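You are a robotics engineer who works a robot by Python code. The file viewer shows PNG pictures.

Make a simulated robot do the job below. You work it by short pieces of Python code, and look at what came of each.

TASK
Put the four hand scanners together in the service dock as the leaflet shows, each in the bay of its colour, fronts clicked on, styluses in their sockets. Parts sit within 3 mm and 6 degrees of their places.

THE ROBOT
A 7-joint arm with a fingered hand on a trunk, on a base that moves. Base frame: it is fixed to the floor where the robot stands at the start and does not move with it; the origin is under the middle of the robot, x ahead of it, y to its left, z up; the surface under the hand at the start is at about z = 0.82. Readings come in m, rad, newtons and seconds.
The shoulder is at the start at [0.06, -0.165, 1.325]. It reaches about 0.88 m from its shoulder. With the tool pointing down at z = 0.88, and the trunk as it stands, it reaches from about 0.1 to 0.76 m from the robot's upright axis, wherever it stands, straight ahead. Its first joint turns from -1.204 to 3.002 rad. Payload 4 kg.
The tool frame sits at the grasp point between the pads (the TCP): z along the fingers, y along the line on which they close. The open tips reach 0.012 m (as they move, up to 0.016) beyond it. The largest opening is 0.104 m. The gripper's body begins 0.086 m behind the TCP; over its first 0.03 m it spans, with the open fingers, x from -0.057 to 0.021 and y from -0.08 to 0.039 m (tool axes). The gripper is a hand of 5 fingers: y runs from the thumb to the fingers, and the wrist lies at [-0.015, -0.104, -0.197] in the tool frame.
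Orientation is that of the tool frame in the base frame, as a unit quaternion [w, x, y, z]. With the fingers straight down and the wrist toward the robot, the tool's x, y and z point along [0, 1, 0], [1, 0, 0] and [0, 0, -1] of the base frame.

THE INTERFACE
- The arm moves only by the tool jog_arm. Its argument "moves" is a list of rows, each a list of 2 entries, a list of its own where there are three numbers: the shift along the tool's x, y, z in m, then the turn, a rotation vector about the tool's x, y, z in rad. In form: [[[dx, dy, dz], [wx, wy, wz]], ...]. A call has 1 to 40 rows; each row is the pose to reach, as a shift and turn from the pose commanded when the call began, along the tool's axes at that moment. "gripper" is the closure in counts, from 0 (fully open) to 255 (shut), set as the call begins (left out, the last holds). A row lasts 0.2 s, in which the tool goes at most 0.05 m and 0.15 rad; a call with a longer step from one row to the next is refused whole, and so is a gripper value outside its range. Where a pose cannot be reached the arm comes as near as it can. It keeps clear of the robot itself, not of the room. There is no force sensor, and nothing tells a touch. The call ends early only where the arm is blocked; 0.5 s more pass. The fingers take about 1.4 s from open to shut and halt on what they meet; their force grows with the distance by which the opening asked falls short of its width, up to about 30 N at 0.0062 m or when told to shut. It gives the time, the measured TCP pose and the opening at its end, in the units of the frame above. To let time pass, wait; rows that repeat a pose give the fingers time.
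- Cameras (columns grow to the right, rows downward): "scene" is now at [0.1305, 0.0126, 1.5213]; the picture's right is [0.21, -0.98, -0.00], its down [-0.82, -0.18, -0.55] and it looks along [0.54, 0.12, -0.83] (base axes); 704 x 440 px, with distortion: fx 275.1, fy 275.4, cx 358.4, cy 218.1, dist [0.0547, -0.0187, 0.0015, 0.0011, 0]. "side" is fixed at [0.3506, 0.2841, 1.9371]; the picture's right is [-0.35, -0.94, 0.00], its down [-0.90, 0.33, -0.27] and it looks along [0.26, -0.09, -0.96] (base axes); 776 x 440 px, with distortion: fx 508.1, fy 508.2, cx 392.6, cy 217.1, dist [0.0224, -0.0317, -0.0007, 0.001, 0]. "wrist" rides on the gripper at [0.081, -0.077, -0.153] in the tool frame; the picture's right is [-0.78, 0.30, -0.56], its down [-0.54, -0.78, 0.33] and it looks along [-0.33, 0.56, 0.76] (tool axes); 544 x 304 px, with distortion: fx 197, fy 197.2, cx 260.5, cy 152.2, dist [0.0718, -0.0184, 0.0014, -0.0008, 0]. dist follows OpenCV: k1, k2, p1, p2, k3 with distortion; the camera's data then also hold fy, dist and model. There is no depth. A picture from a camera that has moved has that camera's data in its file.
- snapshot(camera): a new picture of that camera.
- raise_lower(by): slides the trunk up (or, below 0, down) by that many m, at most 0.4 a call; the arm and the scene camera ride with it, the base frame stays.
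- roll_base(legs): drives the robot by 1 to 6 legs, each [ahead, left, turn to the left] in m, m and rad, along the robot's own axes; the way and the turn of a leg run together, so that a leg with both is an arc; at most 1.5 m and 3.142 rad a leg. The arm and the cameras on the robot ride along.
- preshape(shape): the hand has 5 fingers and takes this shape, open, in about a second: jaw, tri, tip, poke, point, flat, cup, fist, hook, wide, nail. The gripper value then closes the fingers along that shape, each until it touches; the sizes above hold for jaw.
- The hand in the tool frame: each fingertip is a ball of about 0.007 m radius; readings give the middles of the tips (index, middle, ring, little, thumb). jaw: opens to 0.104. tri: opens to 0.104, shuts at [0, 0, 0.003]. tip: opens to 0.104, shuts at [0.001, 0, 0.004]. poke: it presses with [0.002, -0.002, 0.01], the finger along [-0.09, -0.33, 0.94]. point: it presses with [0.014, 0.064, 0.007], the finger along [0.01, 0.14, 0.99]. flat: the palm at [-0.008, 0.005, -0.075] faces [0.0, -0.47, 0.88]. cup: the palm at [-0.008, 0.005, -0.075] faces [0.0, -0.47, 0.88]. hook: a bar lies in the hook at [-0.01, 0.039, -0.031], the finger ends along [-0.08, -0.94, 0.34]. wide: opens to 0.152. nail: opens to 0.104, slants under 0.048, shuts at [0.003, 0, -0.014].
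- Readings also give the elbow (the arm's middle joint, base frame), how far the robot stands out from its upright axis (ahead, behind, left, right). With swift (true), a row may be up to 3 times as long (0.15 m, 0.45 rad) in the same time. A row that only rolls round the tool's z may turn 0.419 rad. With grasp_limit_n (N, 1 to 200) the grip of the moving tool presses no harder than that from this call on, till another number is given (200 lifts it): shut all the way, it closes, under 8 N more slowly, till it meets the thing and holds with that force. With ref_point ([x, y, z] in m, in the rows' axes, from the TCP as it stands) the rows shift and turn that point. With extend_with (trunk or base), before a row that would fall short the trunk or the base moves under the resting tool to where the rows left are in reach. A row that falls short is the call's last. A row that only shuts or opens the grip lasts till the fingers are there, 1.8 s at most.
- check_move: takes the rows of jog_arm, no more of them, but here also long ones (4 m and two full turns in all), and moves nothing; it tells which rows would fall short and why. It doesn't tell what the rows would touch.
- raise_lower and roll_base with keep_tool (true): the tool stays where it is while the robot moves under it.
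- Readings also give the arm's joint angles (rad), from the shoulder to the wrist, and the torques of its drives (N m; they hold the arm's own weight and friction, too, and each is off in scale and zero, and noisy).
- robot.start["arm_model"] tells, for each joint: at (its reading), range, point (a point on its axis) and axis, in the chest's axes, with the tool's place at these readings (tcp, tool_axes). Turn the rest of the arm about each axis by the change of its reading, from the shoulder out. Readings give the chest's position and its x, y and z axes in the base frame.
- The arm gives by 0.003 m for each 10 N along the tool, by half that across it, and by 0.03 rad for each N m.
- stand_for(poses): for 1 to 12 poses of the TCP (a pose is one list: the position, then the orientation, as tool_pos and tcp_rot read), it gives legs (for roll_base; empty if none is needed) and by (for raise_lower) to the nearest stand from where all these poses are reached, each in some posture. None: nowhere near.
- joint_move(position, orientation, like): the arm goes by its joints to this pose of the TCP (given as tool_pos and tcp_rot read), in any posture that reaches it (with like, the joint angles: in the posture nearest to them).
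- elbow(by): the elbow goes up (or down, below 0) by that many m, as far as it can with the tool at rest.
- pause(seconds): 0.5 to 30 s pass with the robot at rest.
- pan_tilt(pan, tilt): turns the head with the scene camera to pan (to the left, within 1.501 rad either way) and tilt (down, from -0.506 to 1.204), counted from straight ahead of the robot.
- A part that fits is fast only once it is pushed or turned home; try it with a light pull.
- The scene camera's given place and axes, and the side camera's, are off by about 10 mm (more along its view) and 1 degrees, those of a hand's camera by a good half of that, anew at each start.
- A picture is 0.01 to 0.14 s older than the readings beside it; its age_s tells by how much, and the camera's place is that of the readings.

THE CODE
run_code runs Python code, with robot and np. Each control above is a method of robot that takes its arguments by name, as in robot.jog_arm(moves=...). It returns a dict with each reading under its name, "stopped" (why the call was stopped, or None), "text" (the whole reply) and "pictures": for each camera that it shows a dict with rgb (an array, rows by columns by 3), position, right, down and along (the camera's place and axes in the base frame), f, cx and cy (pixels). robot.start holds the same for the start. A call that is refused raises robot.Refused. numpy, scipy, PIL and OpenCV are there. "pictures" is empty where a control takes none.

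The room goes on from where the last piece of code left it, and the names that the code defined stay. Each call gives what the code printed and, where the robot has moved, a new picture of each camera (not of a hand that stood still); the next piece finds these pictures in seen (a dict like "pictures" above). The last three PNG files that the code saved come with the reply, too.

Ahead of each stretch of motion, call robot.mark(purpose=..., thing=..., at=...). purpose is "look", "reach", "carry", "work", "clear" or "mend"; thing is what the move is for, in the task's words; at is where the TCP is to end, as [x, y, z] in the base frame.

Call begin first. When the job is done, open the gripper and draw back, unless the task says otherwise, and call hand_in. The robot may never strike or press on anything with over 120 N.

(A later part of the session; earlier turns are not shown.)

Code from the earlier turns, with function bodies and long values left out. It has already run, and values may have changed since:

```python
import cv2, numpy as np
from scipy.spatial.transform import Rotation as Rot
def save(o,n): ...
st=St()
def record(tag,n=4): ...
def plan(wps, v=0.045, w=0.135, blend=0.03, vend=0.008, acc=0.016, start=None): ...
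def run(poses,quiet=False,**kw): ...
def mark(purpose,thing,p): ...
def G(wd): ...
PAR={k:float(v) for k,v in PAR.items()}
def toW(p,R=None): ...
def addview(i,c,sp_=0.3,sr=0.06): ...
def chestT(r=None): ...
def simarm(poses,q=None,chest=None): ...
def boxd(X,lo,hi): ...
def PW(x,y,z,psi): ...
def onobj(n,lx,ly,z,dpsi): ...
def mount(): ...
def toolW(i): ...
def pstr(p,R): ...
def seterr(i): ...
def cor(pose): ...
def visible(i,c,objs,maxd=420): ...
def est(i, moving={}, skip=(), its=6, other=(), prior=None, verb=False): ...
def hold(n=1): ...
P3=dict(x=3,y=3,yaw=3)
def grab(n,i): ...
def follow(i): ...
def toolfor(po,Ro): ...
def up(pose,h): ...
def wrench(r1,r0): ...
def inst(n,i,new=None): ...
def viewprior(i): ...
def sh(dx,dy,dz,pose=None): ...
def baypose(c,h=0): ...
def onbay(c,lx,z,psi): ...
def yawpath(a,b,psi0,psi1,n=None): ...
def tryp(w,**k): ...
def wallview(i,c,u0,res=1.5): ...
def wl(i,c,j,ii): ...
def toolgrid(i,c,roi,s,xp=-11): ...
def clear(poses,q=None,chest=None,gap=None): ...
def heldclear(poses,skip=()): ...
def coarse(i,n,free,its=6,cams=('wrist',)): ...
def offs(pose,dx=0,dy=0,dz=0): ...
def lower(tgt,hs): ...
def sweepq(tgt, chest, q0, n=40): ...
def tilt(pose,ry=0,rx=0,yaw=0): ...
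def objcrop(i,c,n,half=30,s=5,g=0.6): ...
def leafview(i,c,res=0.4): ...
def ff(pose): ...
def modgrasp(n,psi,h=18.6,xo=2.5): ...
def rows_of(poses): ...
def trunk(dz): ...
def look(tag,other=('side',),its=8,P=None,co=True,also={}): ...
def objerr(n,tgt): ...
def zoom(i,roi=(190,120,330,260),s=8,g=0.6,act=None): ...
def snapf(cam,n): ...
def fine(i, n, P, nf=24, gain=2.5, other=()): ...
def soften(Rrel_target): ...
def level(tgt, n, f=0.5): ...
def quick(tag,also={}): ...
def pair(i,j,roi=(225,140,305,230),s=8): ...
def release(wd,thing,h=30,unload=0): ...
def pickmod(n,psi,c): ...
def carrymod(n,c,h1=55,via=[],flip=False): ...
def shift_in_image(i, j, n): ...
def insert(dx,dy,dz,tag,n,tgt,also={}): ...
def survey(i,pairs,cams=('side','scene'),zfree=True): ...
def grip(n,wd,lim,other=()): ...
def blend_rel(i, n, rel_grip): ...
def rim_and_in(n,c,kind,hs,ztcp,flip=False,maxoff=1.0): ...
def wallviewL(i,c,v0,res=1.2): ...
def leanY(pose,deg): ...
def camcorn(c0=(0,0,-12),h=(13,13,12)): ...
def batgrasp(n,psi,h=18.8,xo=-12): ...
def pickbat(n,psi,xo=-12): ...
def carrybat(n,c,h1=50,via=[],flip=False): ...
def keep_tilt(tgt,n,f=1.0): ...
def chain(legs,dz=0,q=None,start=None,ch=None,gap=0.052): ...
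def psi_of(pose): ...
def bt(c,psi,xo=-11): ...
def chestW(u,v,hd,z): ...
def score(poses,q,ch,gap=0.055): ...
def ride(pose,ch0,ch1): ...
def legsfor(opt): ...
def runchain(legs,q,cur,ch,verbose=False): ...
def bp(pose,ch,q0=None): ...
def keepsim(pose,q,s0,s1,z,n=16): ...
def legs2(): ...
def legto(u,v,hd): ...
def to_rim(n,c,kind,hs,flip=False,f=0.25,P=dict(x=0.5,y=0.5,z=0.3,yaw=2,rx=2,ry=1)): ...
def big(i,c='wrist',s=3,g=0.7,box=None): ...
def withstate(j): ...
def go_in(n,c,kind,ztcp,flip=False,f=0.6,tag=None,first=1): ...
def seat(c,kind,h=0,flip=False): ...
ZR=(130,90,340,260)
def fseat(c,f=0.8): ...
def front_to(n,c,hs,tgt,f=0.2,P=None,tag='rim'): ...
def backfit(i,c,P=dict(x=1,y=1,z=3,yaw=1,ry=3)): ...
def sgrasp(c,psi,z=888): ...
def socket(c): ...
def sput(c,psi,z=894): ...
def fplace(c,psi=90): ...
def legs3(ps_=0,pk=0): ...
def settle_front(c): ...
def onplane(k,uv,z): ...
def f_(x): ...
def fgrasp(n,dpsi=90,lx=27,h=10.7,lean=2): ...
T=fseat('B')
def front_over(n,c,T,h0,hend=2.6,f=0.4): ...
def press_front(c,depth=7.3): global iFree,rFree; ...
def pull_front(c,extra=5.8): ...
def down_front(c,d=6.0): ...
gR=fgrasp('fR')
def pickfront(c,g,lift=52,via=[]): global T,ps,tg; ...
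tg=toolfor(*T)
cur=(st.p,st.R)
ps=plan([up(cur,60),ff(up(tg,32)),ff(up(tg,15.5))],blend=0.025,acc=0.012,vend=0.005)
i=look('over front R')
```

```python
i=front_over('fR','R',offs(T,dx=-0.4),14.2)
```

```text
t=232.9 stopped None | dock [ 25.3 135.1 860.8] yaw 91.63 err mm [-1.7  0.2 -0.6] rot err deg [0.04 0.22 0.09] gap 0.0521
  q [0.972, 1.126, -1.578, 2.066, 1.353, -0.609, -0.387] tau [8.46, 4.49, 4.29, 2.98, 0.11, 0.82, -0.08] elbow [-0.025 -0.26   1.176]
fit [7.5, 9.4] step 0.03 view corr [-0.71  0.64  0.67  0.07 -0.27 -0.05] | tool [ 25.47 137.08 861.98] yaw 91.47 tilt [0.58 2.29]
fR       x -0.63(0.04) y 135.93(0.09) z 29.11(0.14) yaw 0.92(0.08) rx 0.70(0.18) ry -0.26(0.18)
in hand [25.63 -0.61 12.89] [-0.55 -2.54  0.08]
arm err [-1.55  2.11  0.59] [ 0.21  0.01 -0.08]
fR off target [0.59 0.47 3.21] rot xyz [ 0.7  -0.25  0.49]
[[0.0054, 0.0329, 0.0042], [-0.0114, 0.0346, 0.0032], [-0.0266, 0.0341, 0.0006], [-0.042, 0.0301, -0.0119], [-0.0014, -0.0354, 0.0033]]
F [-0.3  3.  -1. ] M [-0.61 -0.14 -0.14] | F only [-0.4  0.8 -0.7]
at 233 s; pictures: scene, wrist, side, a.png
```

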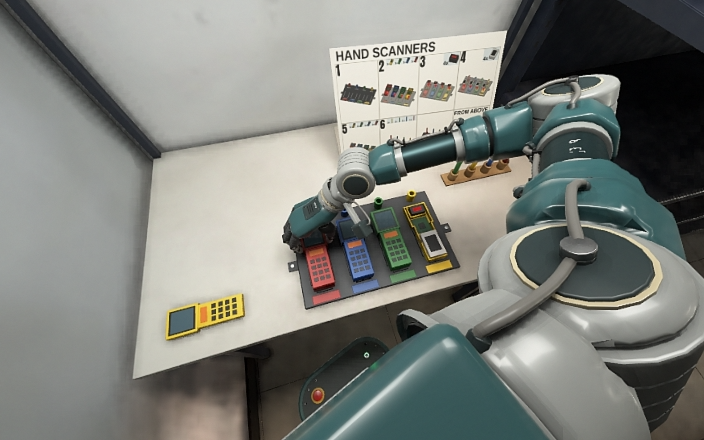

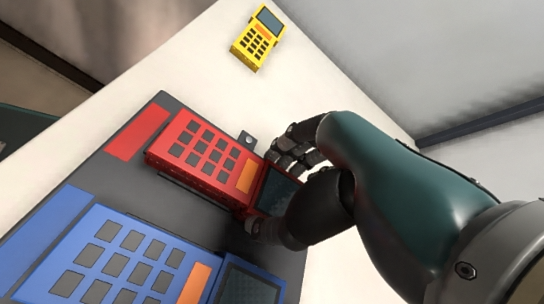

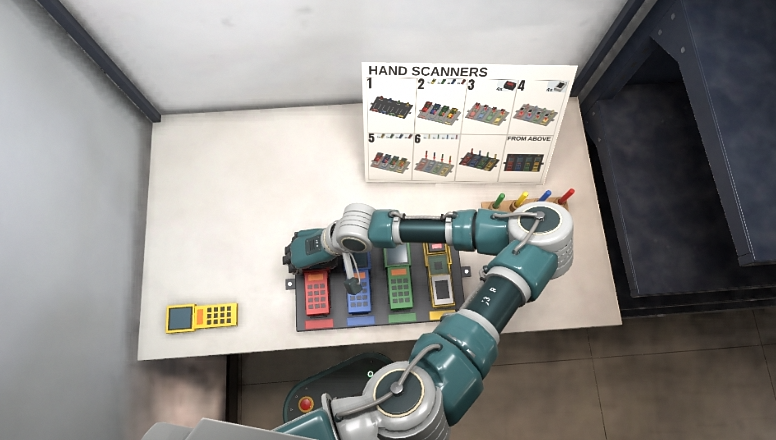

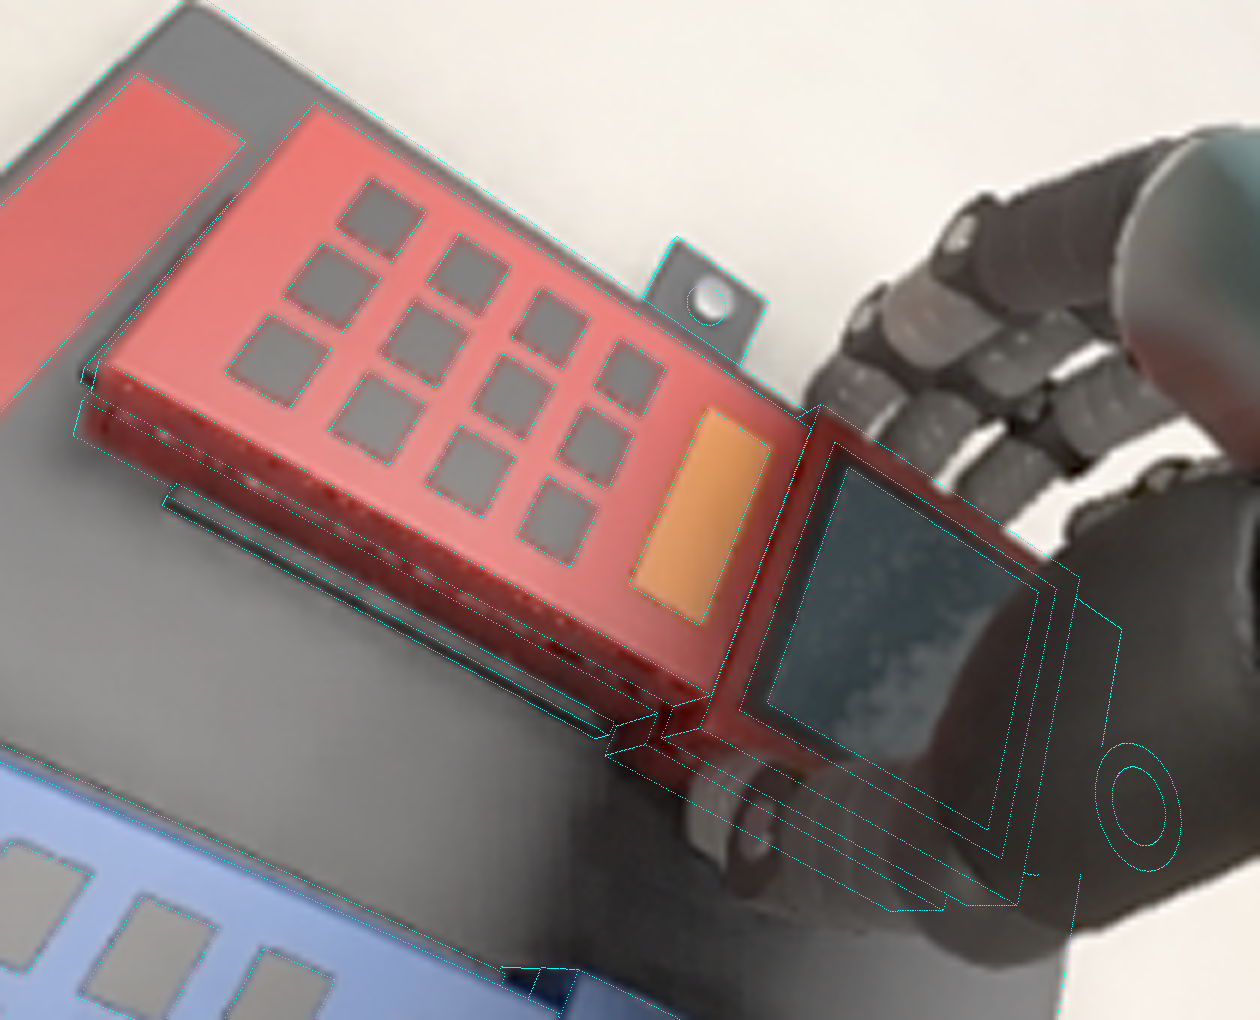

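```python
i=press_front('R')
```

```text
t=234.3 stopped None | dock [ 26.2 136.2 854.6] yaw 91.05 err mm [-0.2  1.9  3.8] rot err deg [ 0.36  0.21 -0.02] gap 0.0521
  q [0.962, 1.117, -1.58, 2.056, 1.333, -0.604, -0.374] tau [5.04, 3.98, 0.93, 0.54, -0.24, -0.07, -0.15] elbow [-0.025 -0.257  1.173]
fit [7.0, 9.7] step 0.02 view corr [-0.97 -0.24  1.    0.08 -0.35 -0.02] | tool [ 24.85 137.1  856.34] yaw 90.98 tilt [0.35 2.31]
fR       x -1.08(0.04) y 135.84(0.09) z 26.64(0.14) yaw 0.40(0.08) rx -0.50(0.17) ry -0.29(0.18)
in hand [25.57 -0.88  9.72] [-0.58 -2.6  -0.86]
arm err [-1.54  2.83  5.53] [ 0.31 -0.09 -0.09]
fR off target [0.14 0.38 0.74] rot xyz [-0.5  -0.3  -0.04]
[[0.005, 0.0328, 0.0039], [-0.0114, 0.0346, 0.0032], [-0.0266, 0.0329, -0.0005], [-0.042, 0.0301, -0.0119], [-0.0014, -0.0354, 0.0033]]
F [-1.5 -2.4 12.5] M [ 0.17 -0.42 -0.22] | F only [ 0.1 -1.3 11.9]
at 234 s; pictures: scene, wrist, side, a.png
```

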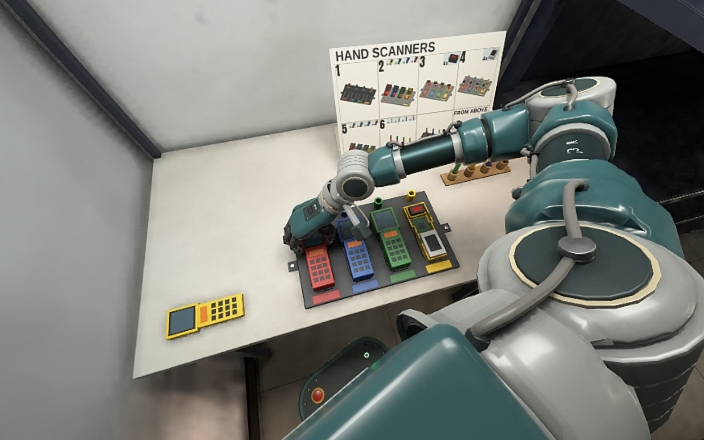

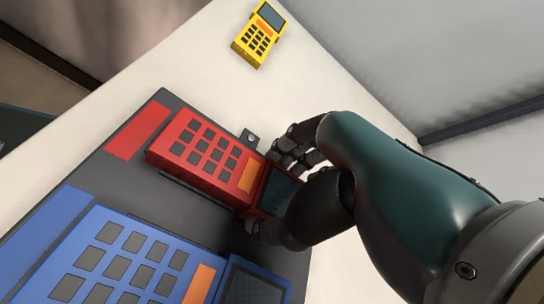

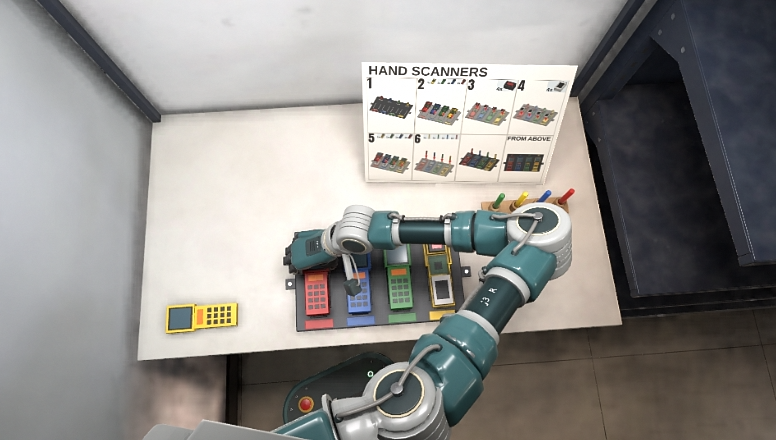

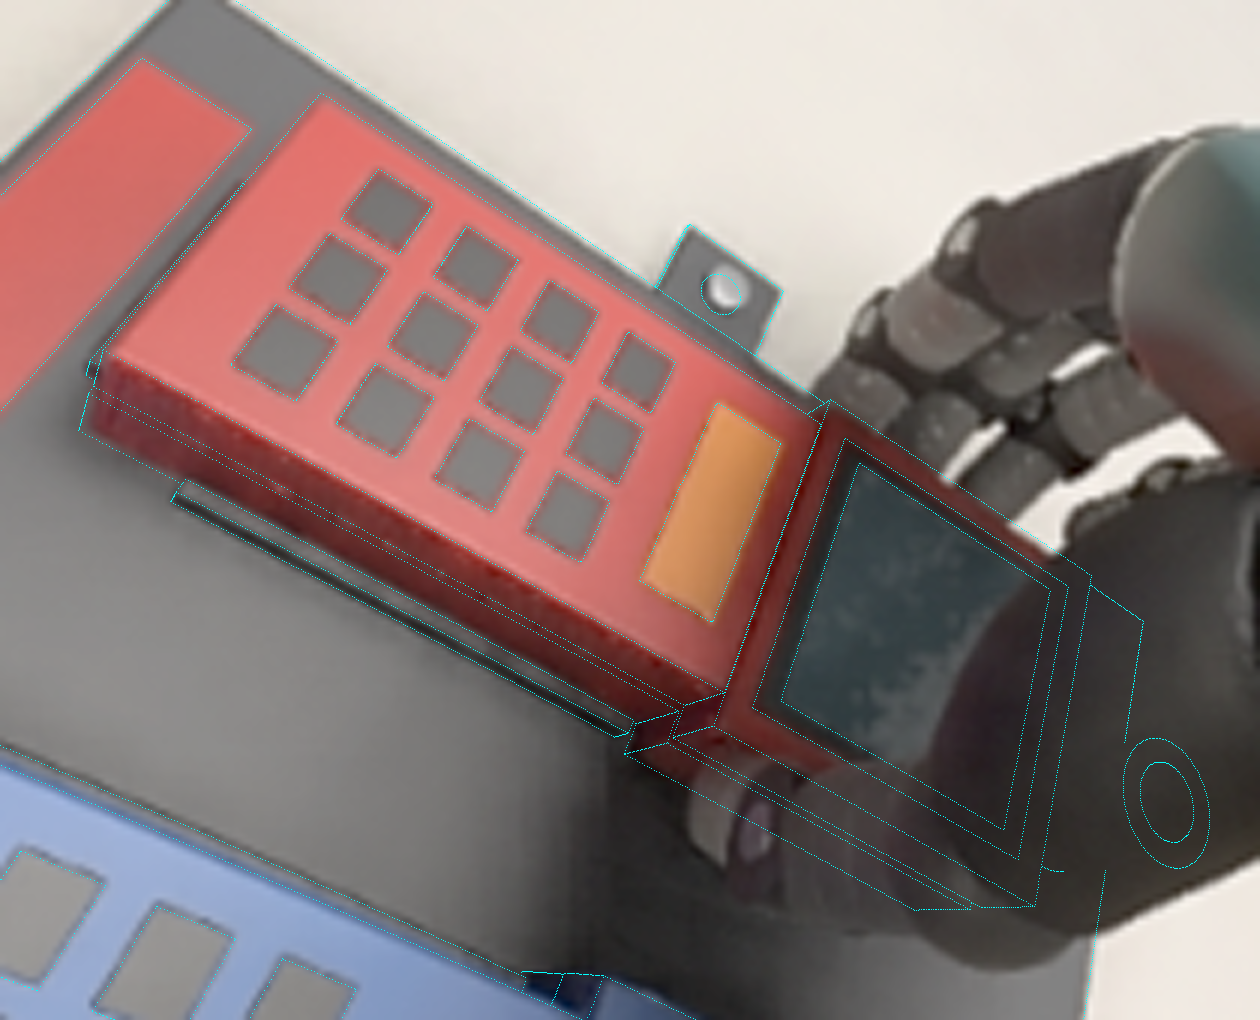

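```python
epz=0.4; i=pull_front('R',5.6)
```

```text
t=235.2 stopped None | dock [ 25.6 135.3 861.5] yaw 91.17 err mm [-0.8  1.  -0. ] rot err deg [0.08 0.51 0.1 ] gap 0.0521
  q [0.969, 1.126, -1.573, 2.07, 1.337, -0.618, -0.365] tau [9.44, 4.24, 4.79, 3.53, -0.05, 0.86, 0.04] elbow [-0.021 -0.256  1.173]
fit [7.4, 9.8] step 0.02 view corr [ 0.69  0.71  0.97 -0.07  0.22 -0.04] | tool [ 25.09 136.07 860.88] yaw 91.01 tilt [0.05 3.  ]
fR       x -1.17(0.04) y 135.73(0.11) z 28.65(0.17) yaw -0.36(0.08) rx -0.19(0.19) ry -1.71(0.19)
in hand [25.64  0.1  12.58] [-1.38 -4.71 -0.22]
arm err [-1.3   1.8  -0.66] [ 0.01  0.59 -0.06]
fR off target [0.05 0.27 2.75] rot xyz [-0.19 -1.71 -0.81]
[[0.0047, 0.0337, 0.0042], [-0.0114, 0.0346, 0.0032], [-0.0272, 0.0339, 0.0001], [-0.042, 0.0301, -0.0119], [-0.0002, -0.0352, 0.0029]]
F [ 1.6 -1.6 -2.4] M [0.72 0.65 0.47] | F only [ 0.2  0.5 -2.4]
[('stays', [3.1], 8.96, 0.88), ('follows', [3.4], 13.71, -0.97)]
at 235 s; pictures: scene, wrist, side, a.png, b.png
```

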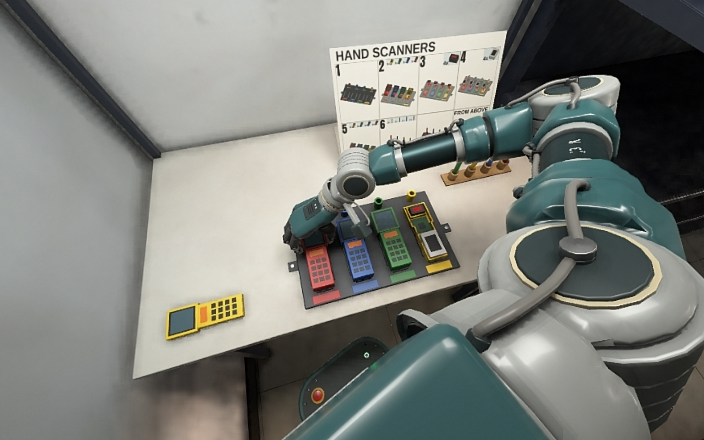

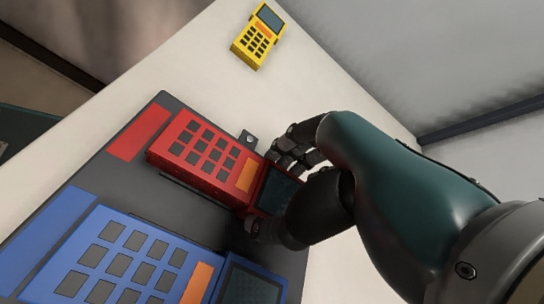

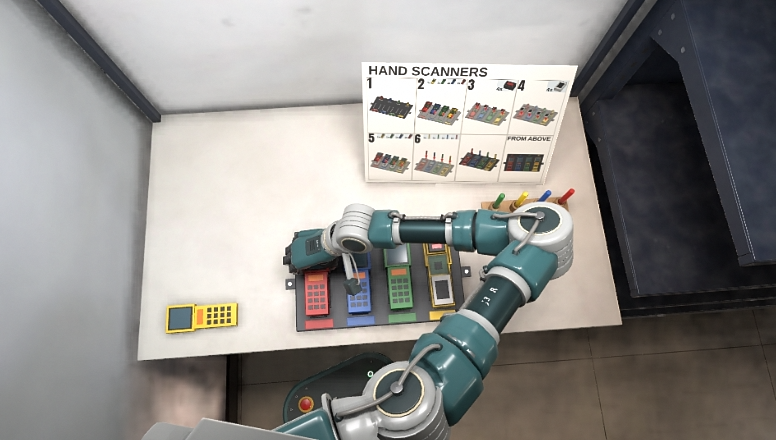

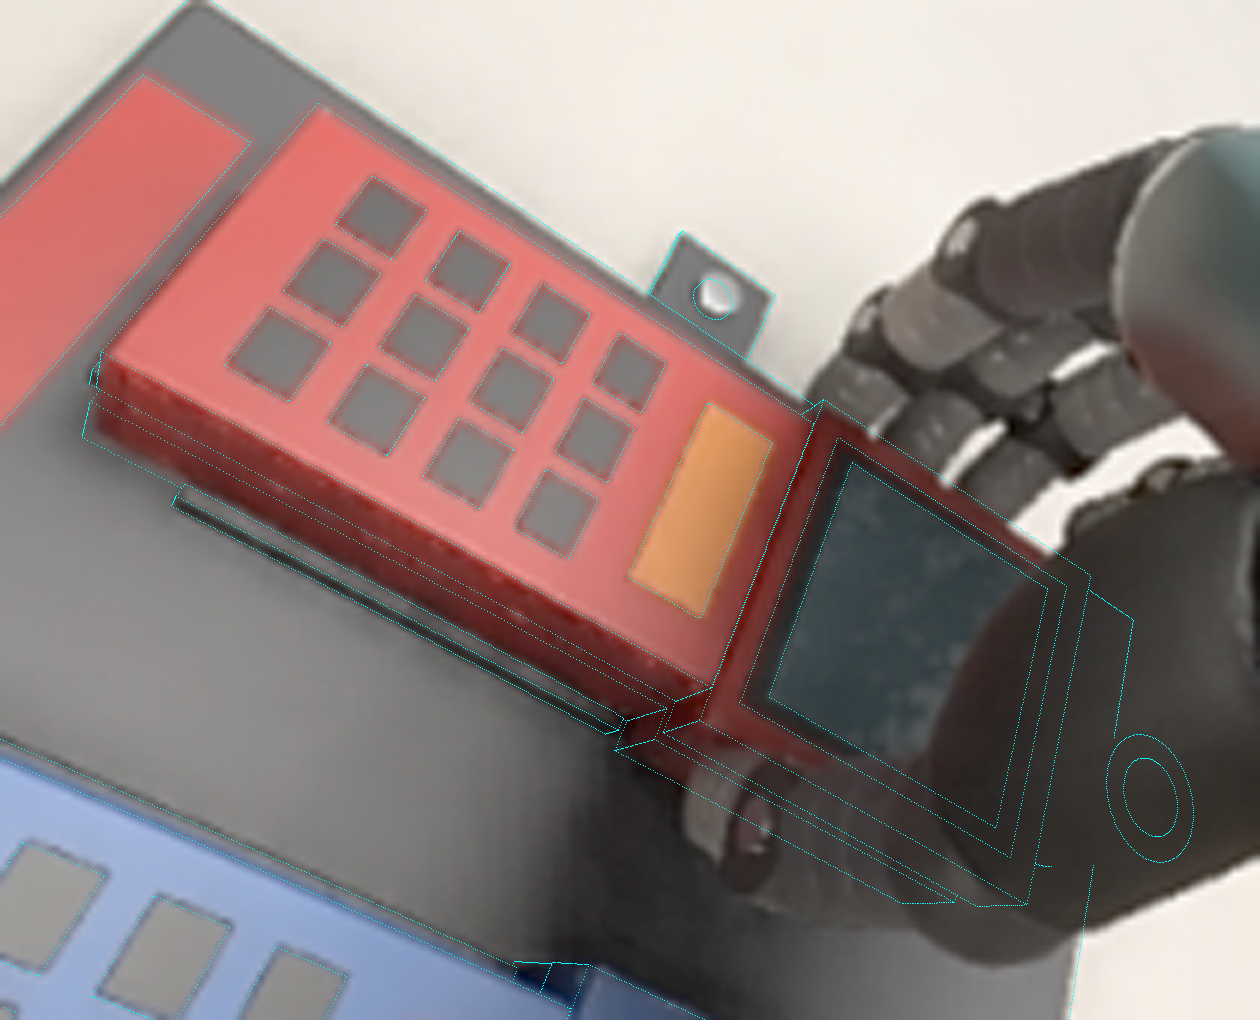

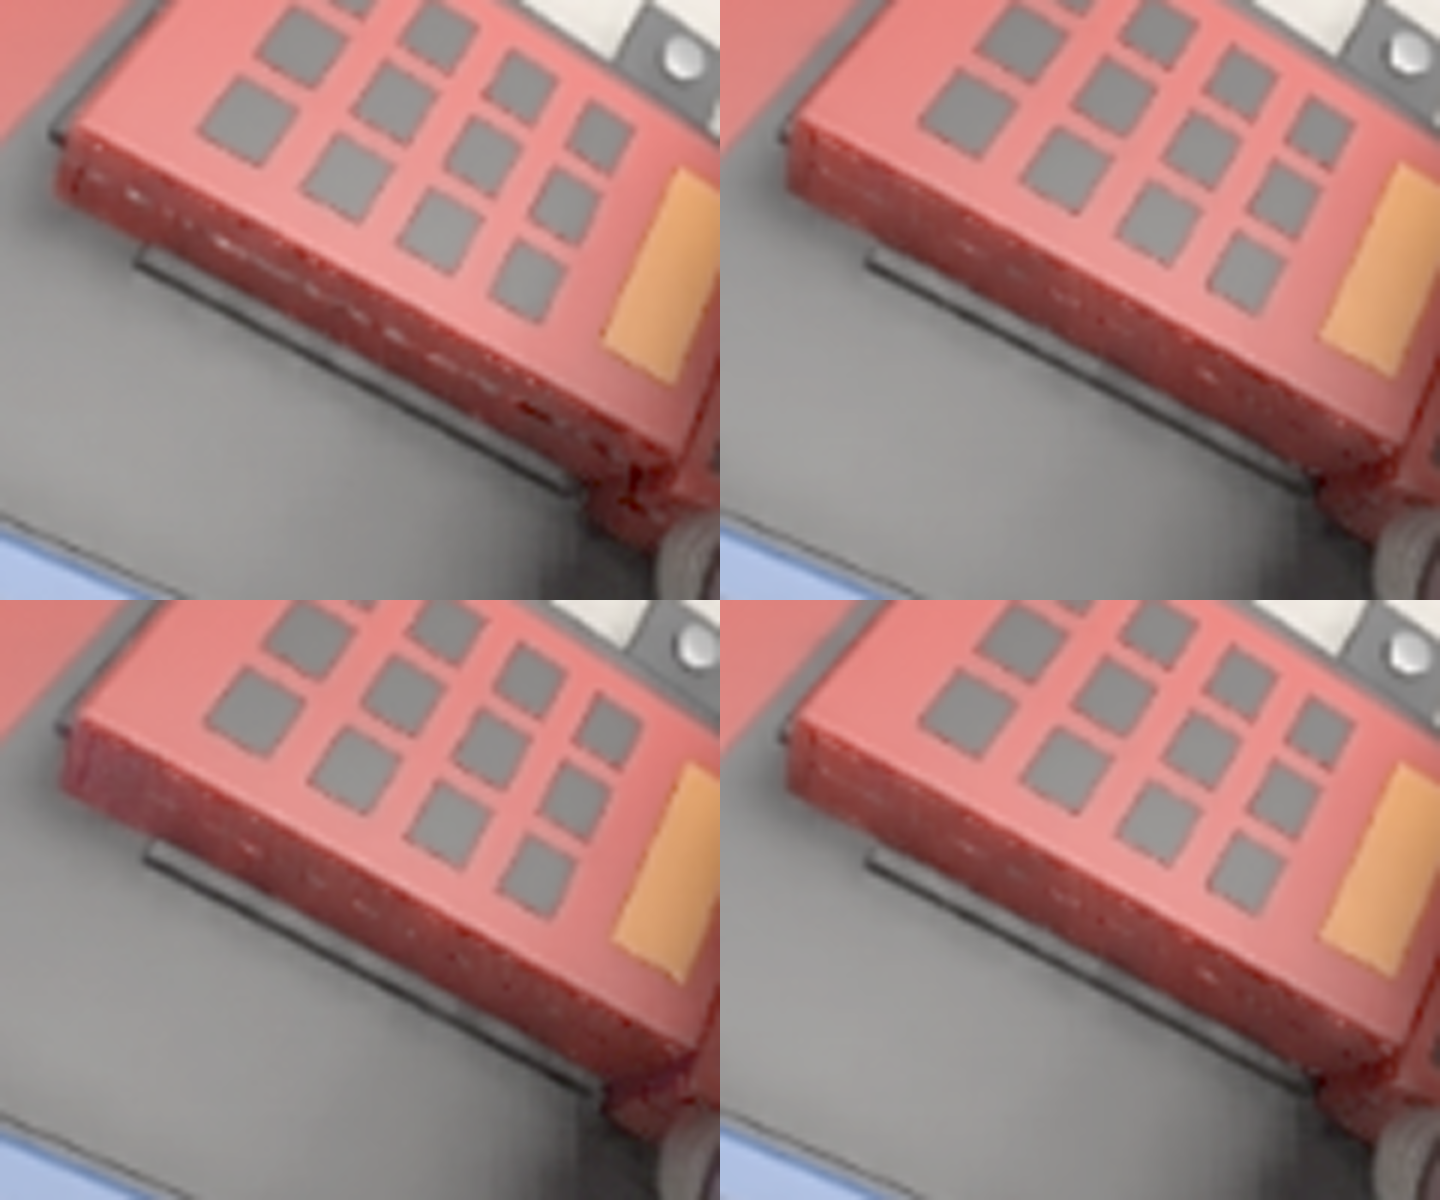

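```python
i=down_front('R',4.6)
gY=fgrasp('fY',h=10.7); cur=(st.p,st.R); FF=np.array([-0.0005,0.0016,0]); print(toW(*gY)[0],PAR['fY.yaw'])
w=[up(cur,30),ff(up(gY,45)),ff(up(gY,21))]
ps=plan(w,blend=0.03,acc=0.014,vend=0.005); clear(ps+[gY],gap=0.068); ps=tryp(w,blend=0.03,acc=0.014,vend=0.005)
tY=leanY(fplace('Y'),2); ps2=plan([up(gY,60),up(tY,34),tY],start=gY); clear(ps+[gY]+ps2)
```

```text
t=236.4 stopped None | dock [ 25.  134.7 856.6] yaw 91.17 err mm [-1.3  0.4 -0.3] rot err deg [0.08 0.51 0.1 ] gap 0.0521
  q [0.962, 1.121, -1.574, 2.061, 1.335, -0.613, -0.37] tau [8.72, 4.8, 3.95, 2.45, -0.01, 0.72, -0.13] elbow [-0.022 -0.257  1.173]
fit [7.6, 8.9] step 0.03 view corr [-0.8   0.95  1.27 -0.01 -0.33 -0.02] | tool [ 24.81 136.55 857.74] yaw 90.98 tilt [0.13 2.52]
fR       x -1.51(0.05) y 136.28(0.10) z 26.46(0.16) yaw -0.45(0.08) rx -0.11(0.18) ry -0.43(0.19)
in hand [25.84  0.16 11.42] [-1.44 -2.95 -0.21]
arm err [-1.58  2.27  0.8 ] [ 0.09  0.12 -0.1 ]
fR off target [0.03 0.18 0.39] rot xyz [-0.14 -0.43 -0.47]
F [-0.9  0.4  0.9] M [-0.02 -0.1  -0.08] | F only [-0.7  0.4  0.9]
[-60.14606787 414.1876464  831.70321404] 90.1829564411281
sim ok True q_end [ 1.11 -0.1  -1.64  1.01  1.84 -1.43 -1.74] margin 0.30 maxstep 0.13 elbow [  11.  130. 1116.] {'wallL': (35, 'fore')}
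sim ok True q_end [ 1.14 -0.08 -1.62  1.07  1.85 -1.44 -1.7 ] margin 0.33 maxstep 0.13 elbow [  19.  124. 1125.] {'wallL': (36, 'fore')}
16 every row is in reach

sim ok True q_end [ 0.91  1.7  -1.69  1.87  2.34 -0.68 -1.7 ] margin 0.30 maxstep 0.19 elbow [-156. -350. 1279.] {'wallL': (35, 'fore')}
at 236 s; pictures: scene, wrist, side, a.png
```

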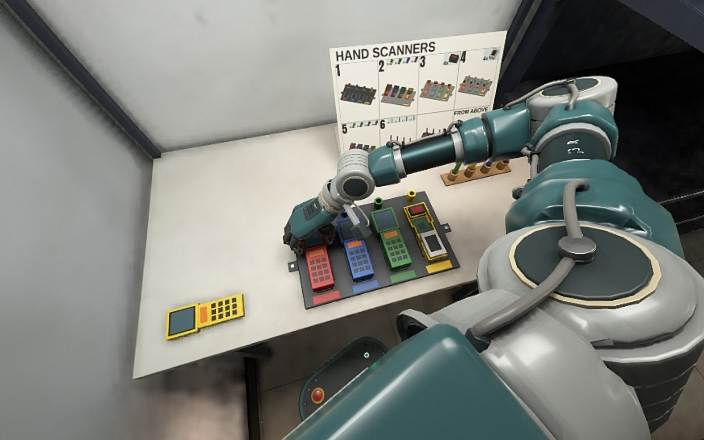

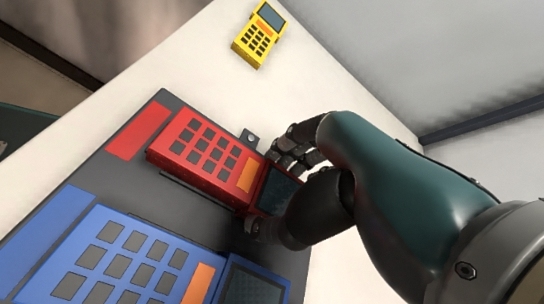

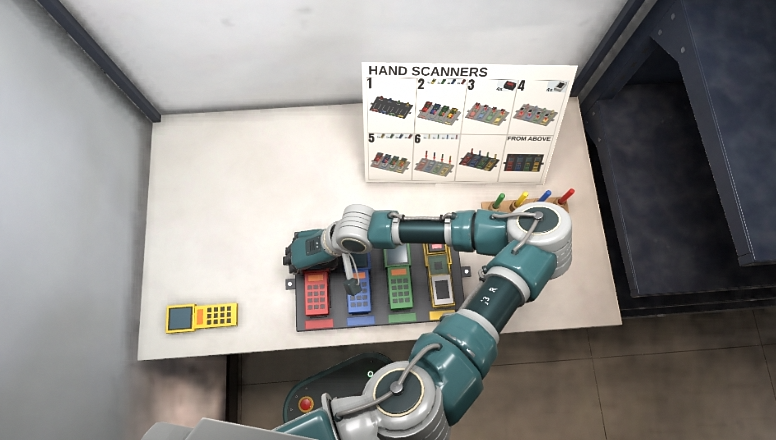

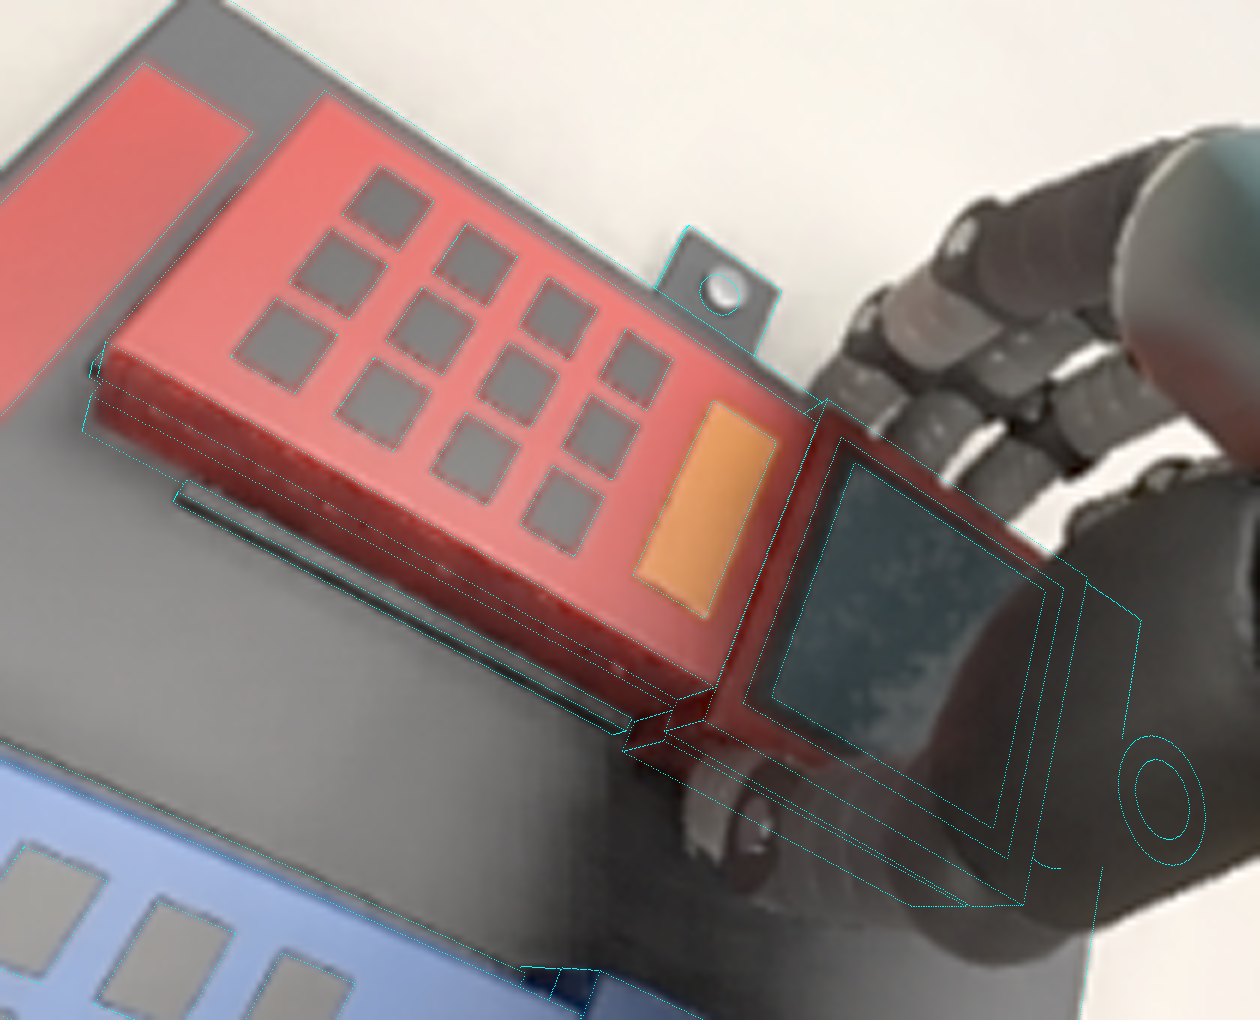

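```python
release(0.067,'red front',h=30,unload=0.3); settle_front('R'); cur=(st.p,st.R)
mark('reach','yellow front',gY[0]); run(plan([up(cur,30),ff(up(gY,45)),ff(up(gY,21))],blend=0.03,acc=0.014,vend=0.005))
i=look('over fY',also={'fY':P3}); save(zoom(i,roi=ZR,s=6),'a.png')
survey(i,[('bY','Y','back'),('a4','Y','bat'),('m4','Y','mod')])
```

```text
t=242.0 stopped None | dock [-58.5 412.3 853.3] yaw 180.09 err mm [ 0.7 -0.5  0.6] rot err deg [-0.09  0.26 -0.09] gap 0.0694
  q [1.141, -0.075, -1.625, 1.073, 1.85, -1.442, -1.696] tau [14.93, -4.81, 4.13, 1.82, 0.64, -0.1, -0.03] elbow [0.019 0.126 1.126]
fit [6.2] step 0.02 view corr [-0.06 -0.21 -0.04  0.06  0.2   0.02] | tool [-60.59 413.41 852.8 ] yaw -179.78 tilt [-2.04  0.5 ]
fY       x -60.60(0.46) y 386.68(0.20) z 0.00 yaw 90.19(0.12) rx 0.00 ry 0.00
arm err [-1.39  0.61  0.09] [-0.04  0.5   0.04]
[10.0, 8.1]
bY Y [-0.27  0.72  0.27] yaw 1.63 sd z 0.00
a4 Y [-0.63  0.64  4.09] yaw -0.11 sd z 1.92
m4 Y [-0.62 -0.25  1.32] yaw -0.42 sd z 2.59
at 242 s; pictures: scene, wrist, side, a.png
```

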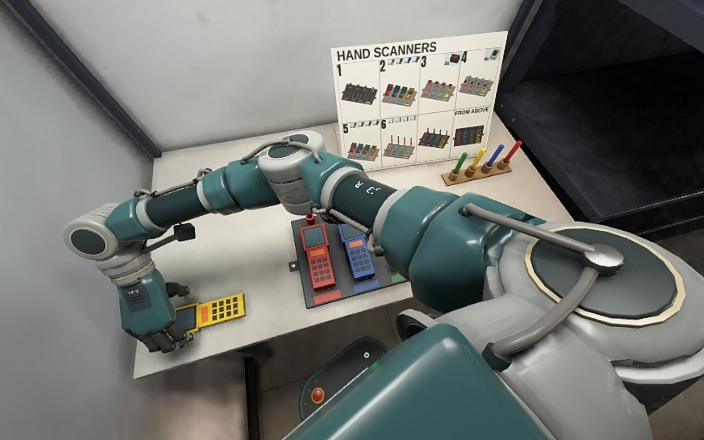

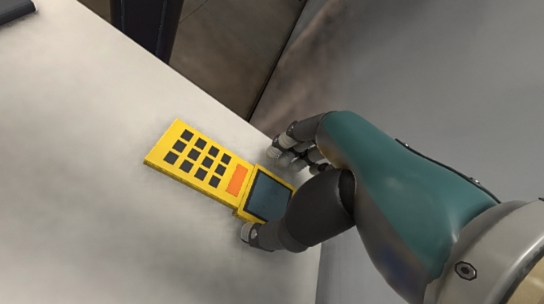

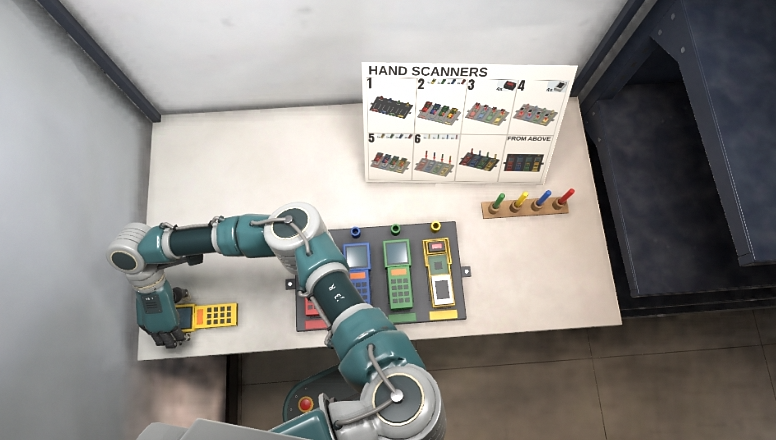

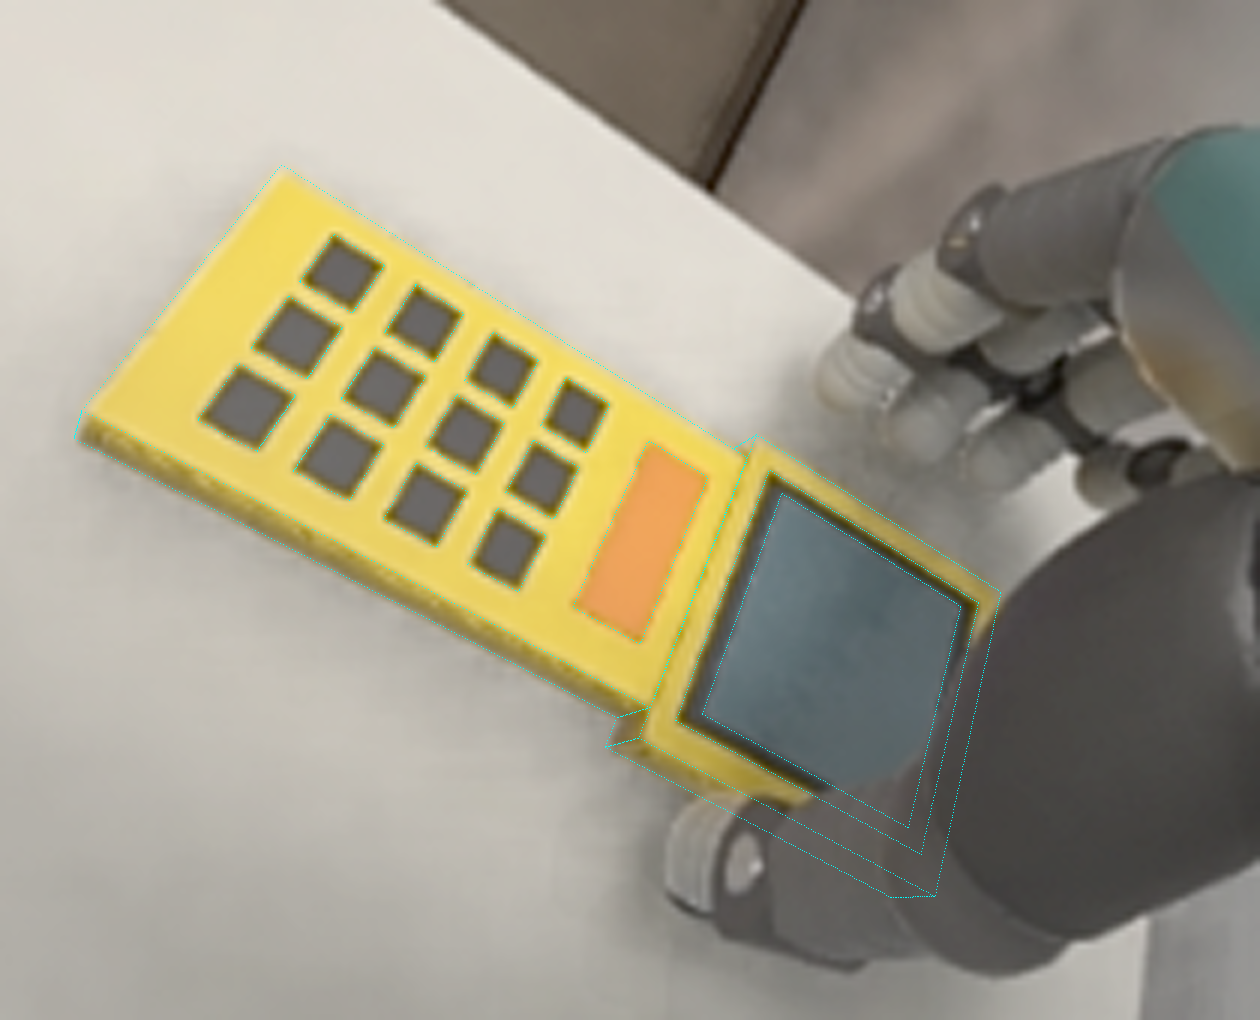

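```python
PAR['a4.z']=14.8; PAR['m4.z']=14.5; survey(i,[('a4','Y','bat'),('m4','Y','mod')],cams=('side',),zfree=False)
i=pickfront('Y',fgrasp('fY',h=10.6),60)
st.rel=(st.rel[0]+[0,0,0.3],st.rel[1])
```

```text
[10.0]
a4 Y [-0.36  0.4   2.2 ] yaw -0.10 sd z 0.00
m4 Y [-0.72 -0.25  1.7 ] yaw -0.56 sd z 0.00
t=243.1 stopped None | dock [-60.  412.6 832.8] yaw 180.26 err mm [-0.7 -0.5  1.3] rot err deg [-0.24  0.43  0.11] gap 0.0695
  q [1.108, -0.093, -1.635, 1.025, 1.826, -1.428, -1.73] tau [13.59, -4.68, 3.42, 1.4, 0.32, -0.03, -0.07] elbow [0.012 0.129 1.116]
F [-0.2 -1.5  3.7] M [ 0.32 -0.14 -0.17] | F only [ 0.3 -0.   3.2]
t=244.4 stopped None | dock [-60.3 412.8 832.4] yaw 180.26 err mm [-1.  -0.2  0.9] rot err deg [-0.24  0.43  0.11] gap 0.0527
  q [1.108, -0.094, -1.635, 1.023, 1.827, -1.428, -1.731] tau [14.41, -3.49, 3.04, 1.77, 0.21, 0.01, -0.02] elbow [0.009 0.128 1.118]
[[0.0062, 0.0349, 0.004], [-0.0104, 0.0339, 0.0025], [-0.0274, 0.034, 0.0007], [-0.0425, 0.0309, -0.0125], [0.0011, -0.0336, 0.003]]
fit [6.5] step 0.03 view corr [ 0.06 -0.    1.17  0.    0.28 -0.  ] | tool [-61.49 413.78 831.82] yaw -179.73 tilt [-2.16  0.25]
fY       x -61.97(0.63) y 386.08(0.65) z 0.00 yaw 88.87(0.15) rx 0.00 ry 0.00
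fit [6.5, 10.0] step 0.02 view corr [0.38 0.48 0.82 0.09 0.26 0.02] | tool [-61.15 414.45 831.54] yaw -179.71 tilt [-2.08  0.23]
fY       x -61.63(0.07) y 386.77(0.16) z -0.34(0.43) yaw 88.91(0.07) rx 0.00 ry -0.08(0.14)
in hand [27.27  0.58 11.88] [-1.39 -2.16 -0.19]
sim ok True q_end [ 0.9   1.71 -1.63  1.87  2.34 -0.75 -1.71] margin 0.32 maxstep 0.20 elbow [-158. -347. 1284.] {'wallL': (36, 'fore')}
18 every row is in reach

held {'dock': 16.9, 'bY': 16.7, 'fR': 19.6, 'fB': 19.3, 'fG': 19.9, 'a4': 7.4, 'm4': 7.9}
at 244 s; pictures: scene, wrist, side, a.png
```

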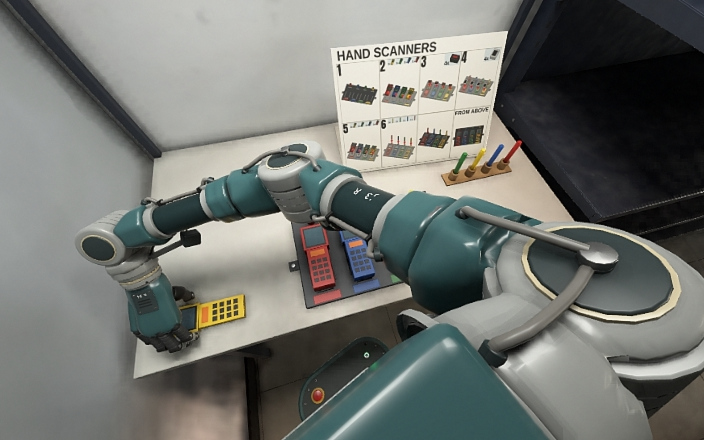

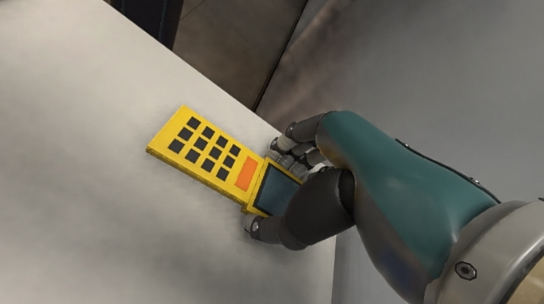

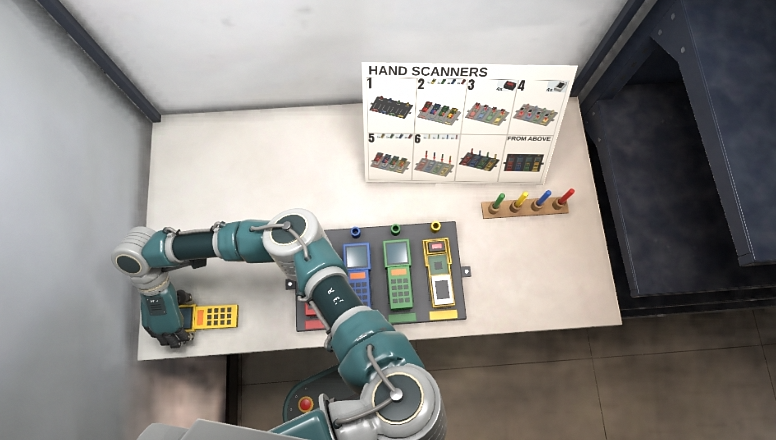

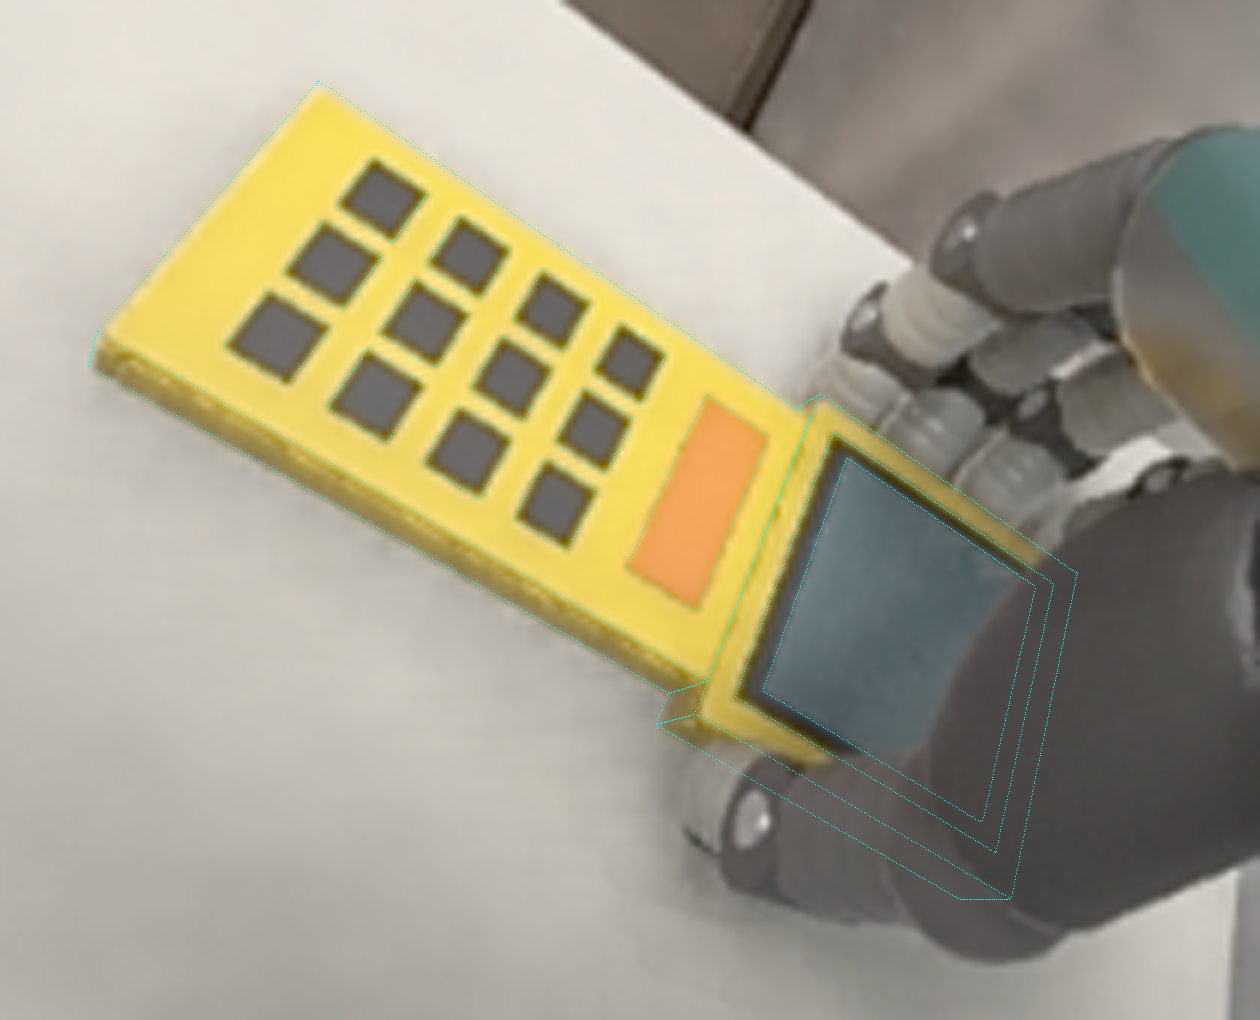

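```python
mark('carry','yellow front',tg[0]); run(ps); i=look('over front Y'); print(T[0]-seat('Y','front')[0]); objerr('fY',T); print(st.r['fingertips']); save(zoom(i,roi=ZR,s=6),'a.png')
```

```text
t=249.2 stopped None | dock [  25.3 -133.3  873. ] yaw 92.68 err mm [-0.9 -0.3 -0.3] rot err deg [-0.19  0.16  0.09] gap 0.0523
  q [0.866, 1.712, -1.604, 1.895, 2.311, -0.733, -1.67] tau [2.6, 9.43, 3.7, 0.66, 0.4, -0.08, -0.04] elbow [-0.158 -0.35   1.286]
fit [8.1, 13.8] step 0.02 view corr [ 1.61  0.94 -2.09  0.3  -0.03 -0.08] | tool [  24.41 -131.73  872.01] yaw 92.52 tilt [0.17 2.45]
fY       x -2.46(0.03) y -133.66(0.05) z 39.39(0.10) yaw 1.90(0.05) rx -0.96(0.09) ry -0.67(0.10)
in hand [26.42 -0.8  12.75] [-0.61 -3.12 -1.22]
arm err [-1.83  1.32 -1.25] [ 0.03  0.3  -0.07]
[-0.4493159   0.28645565  0.        ]
fY off target [-0.3  -0.87 13.49] rot xyz [-0.94 -0.7   0.29]
[[0.0062, 0.0349, 0.004], [-0.0106, 0.0344, 0.0037], [-0.0279, 0.0342, -0.0003], [-0.0425, 0.0309, -0.0125], [0.0001, -0.0343, 0.0036]]
at 249 s; pictures: scene, wrist, side, a.png
```

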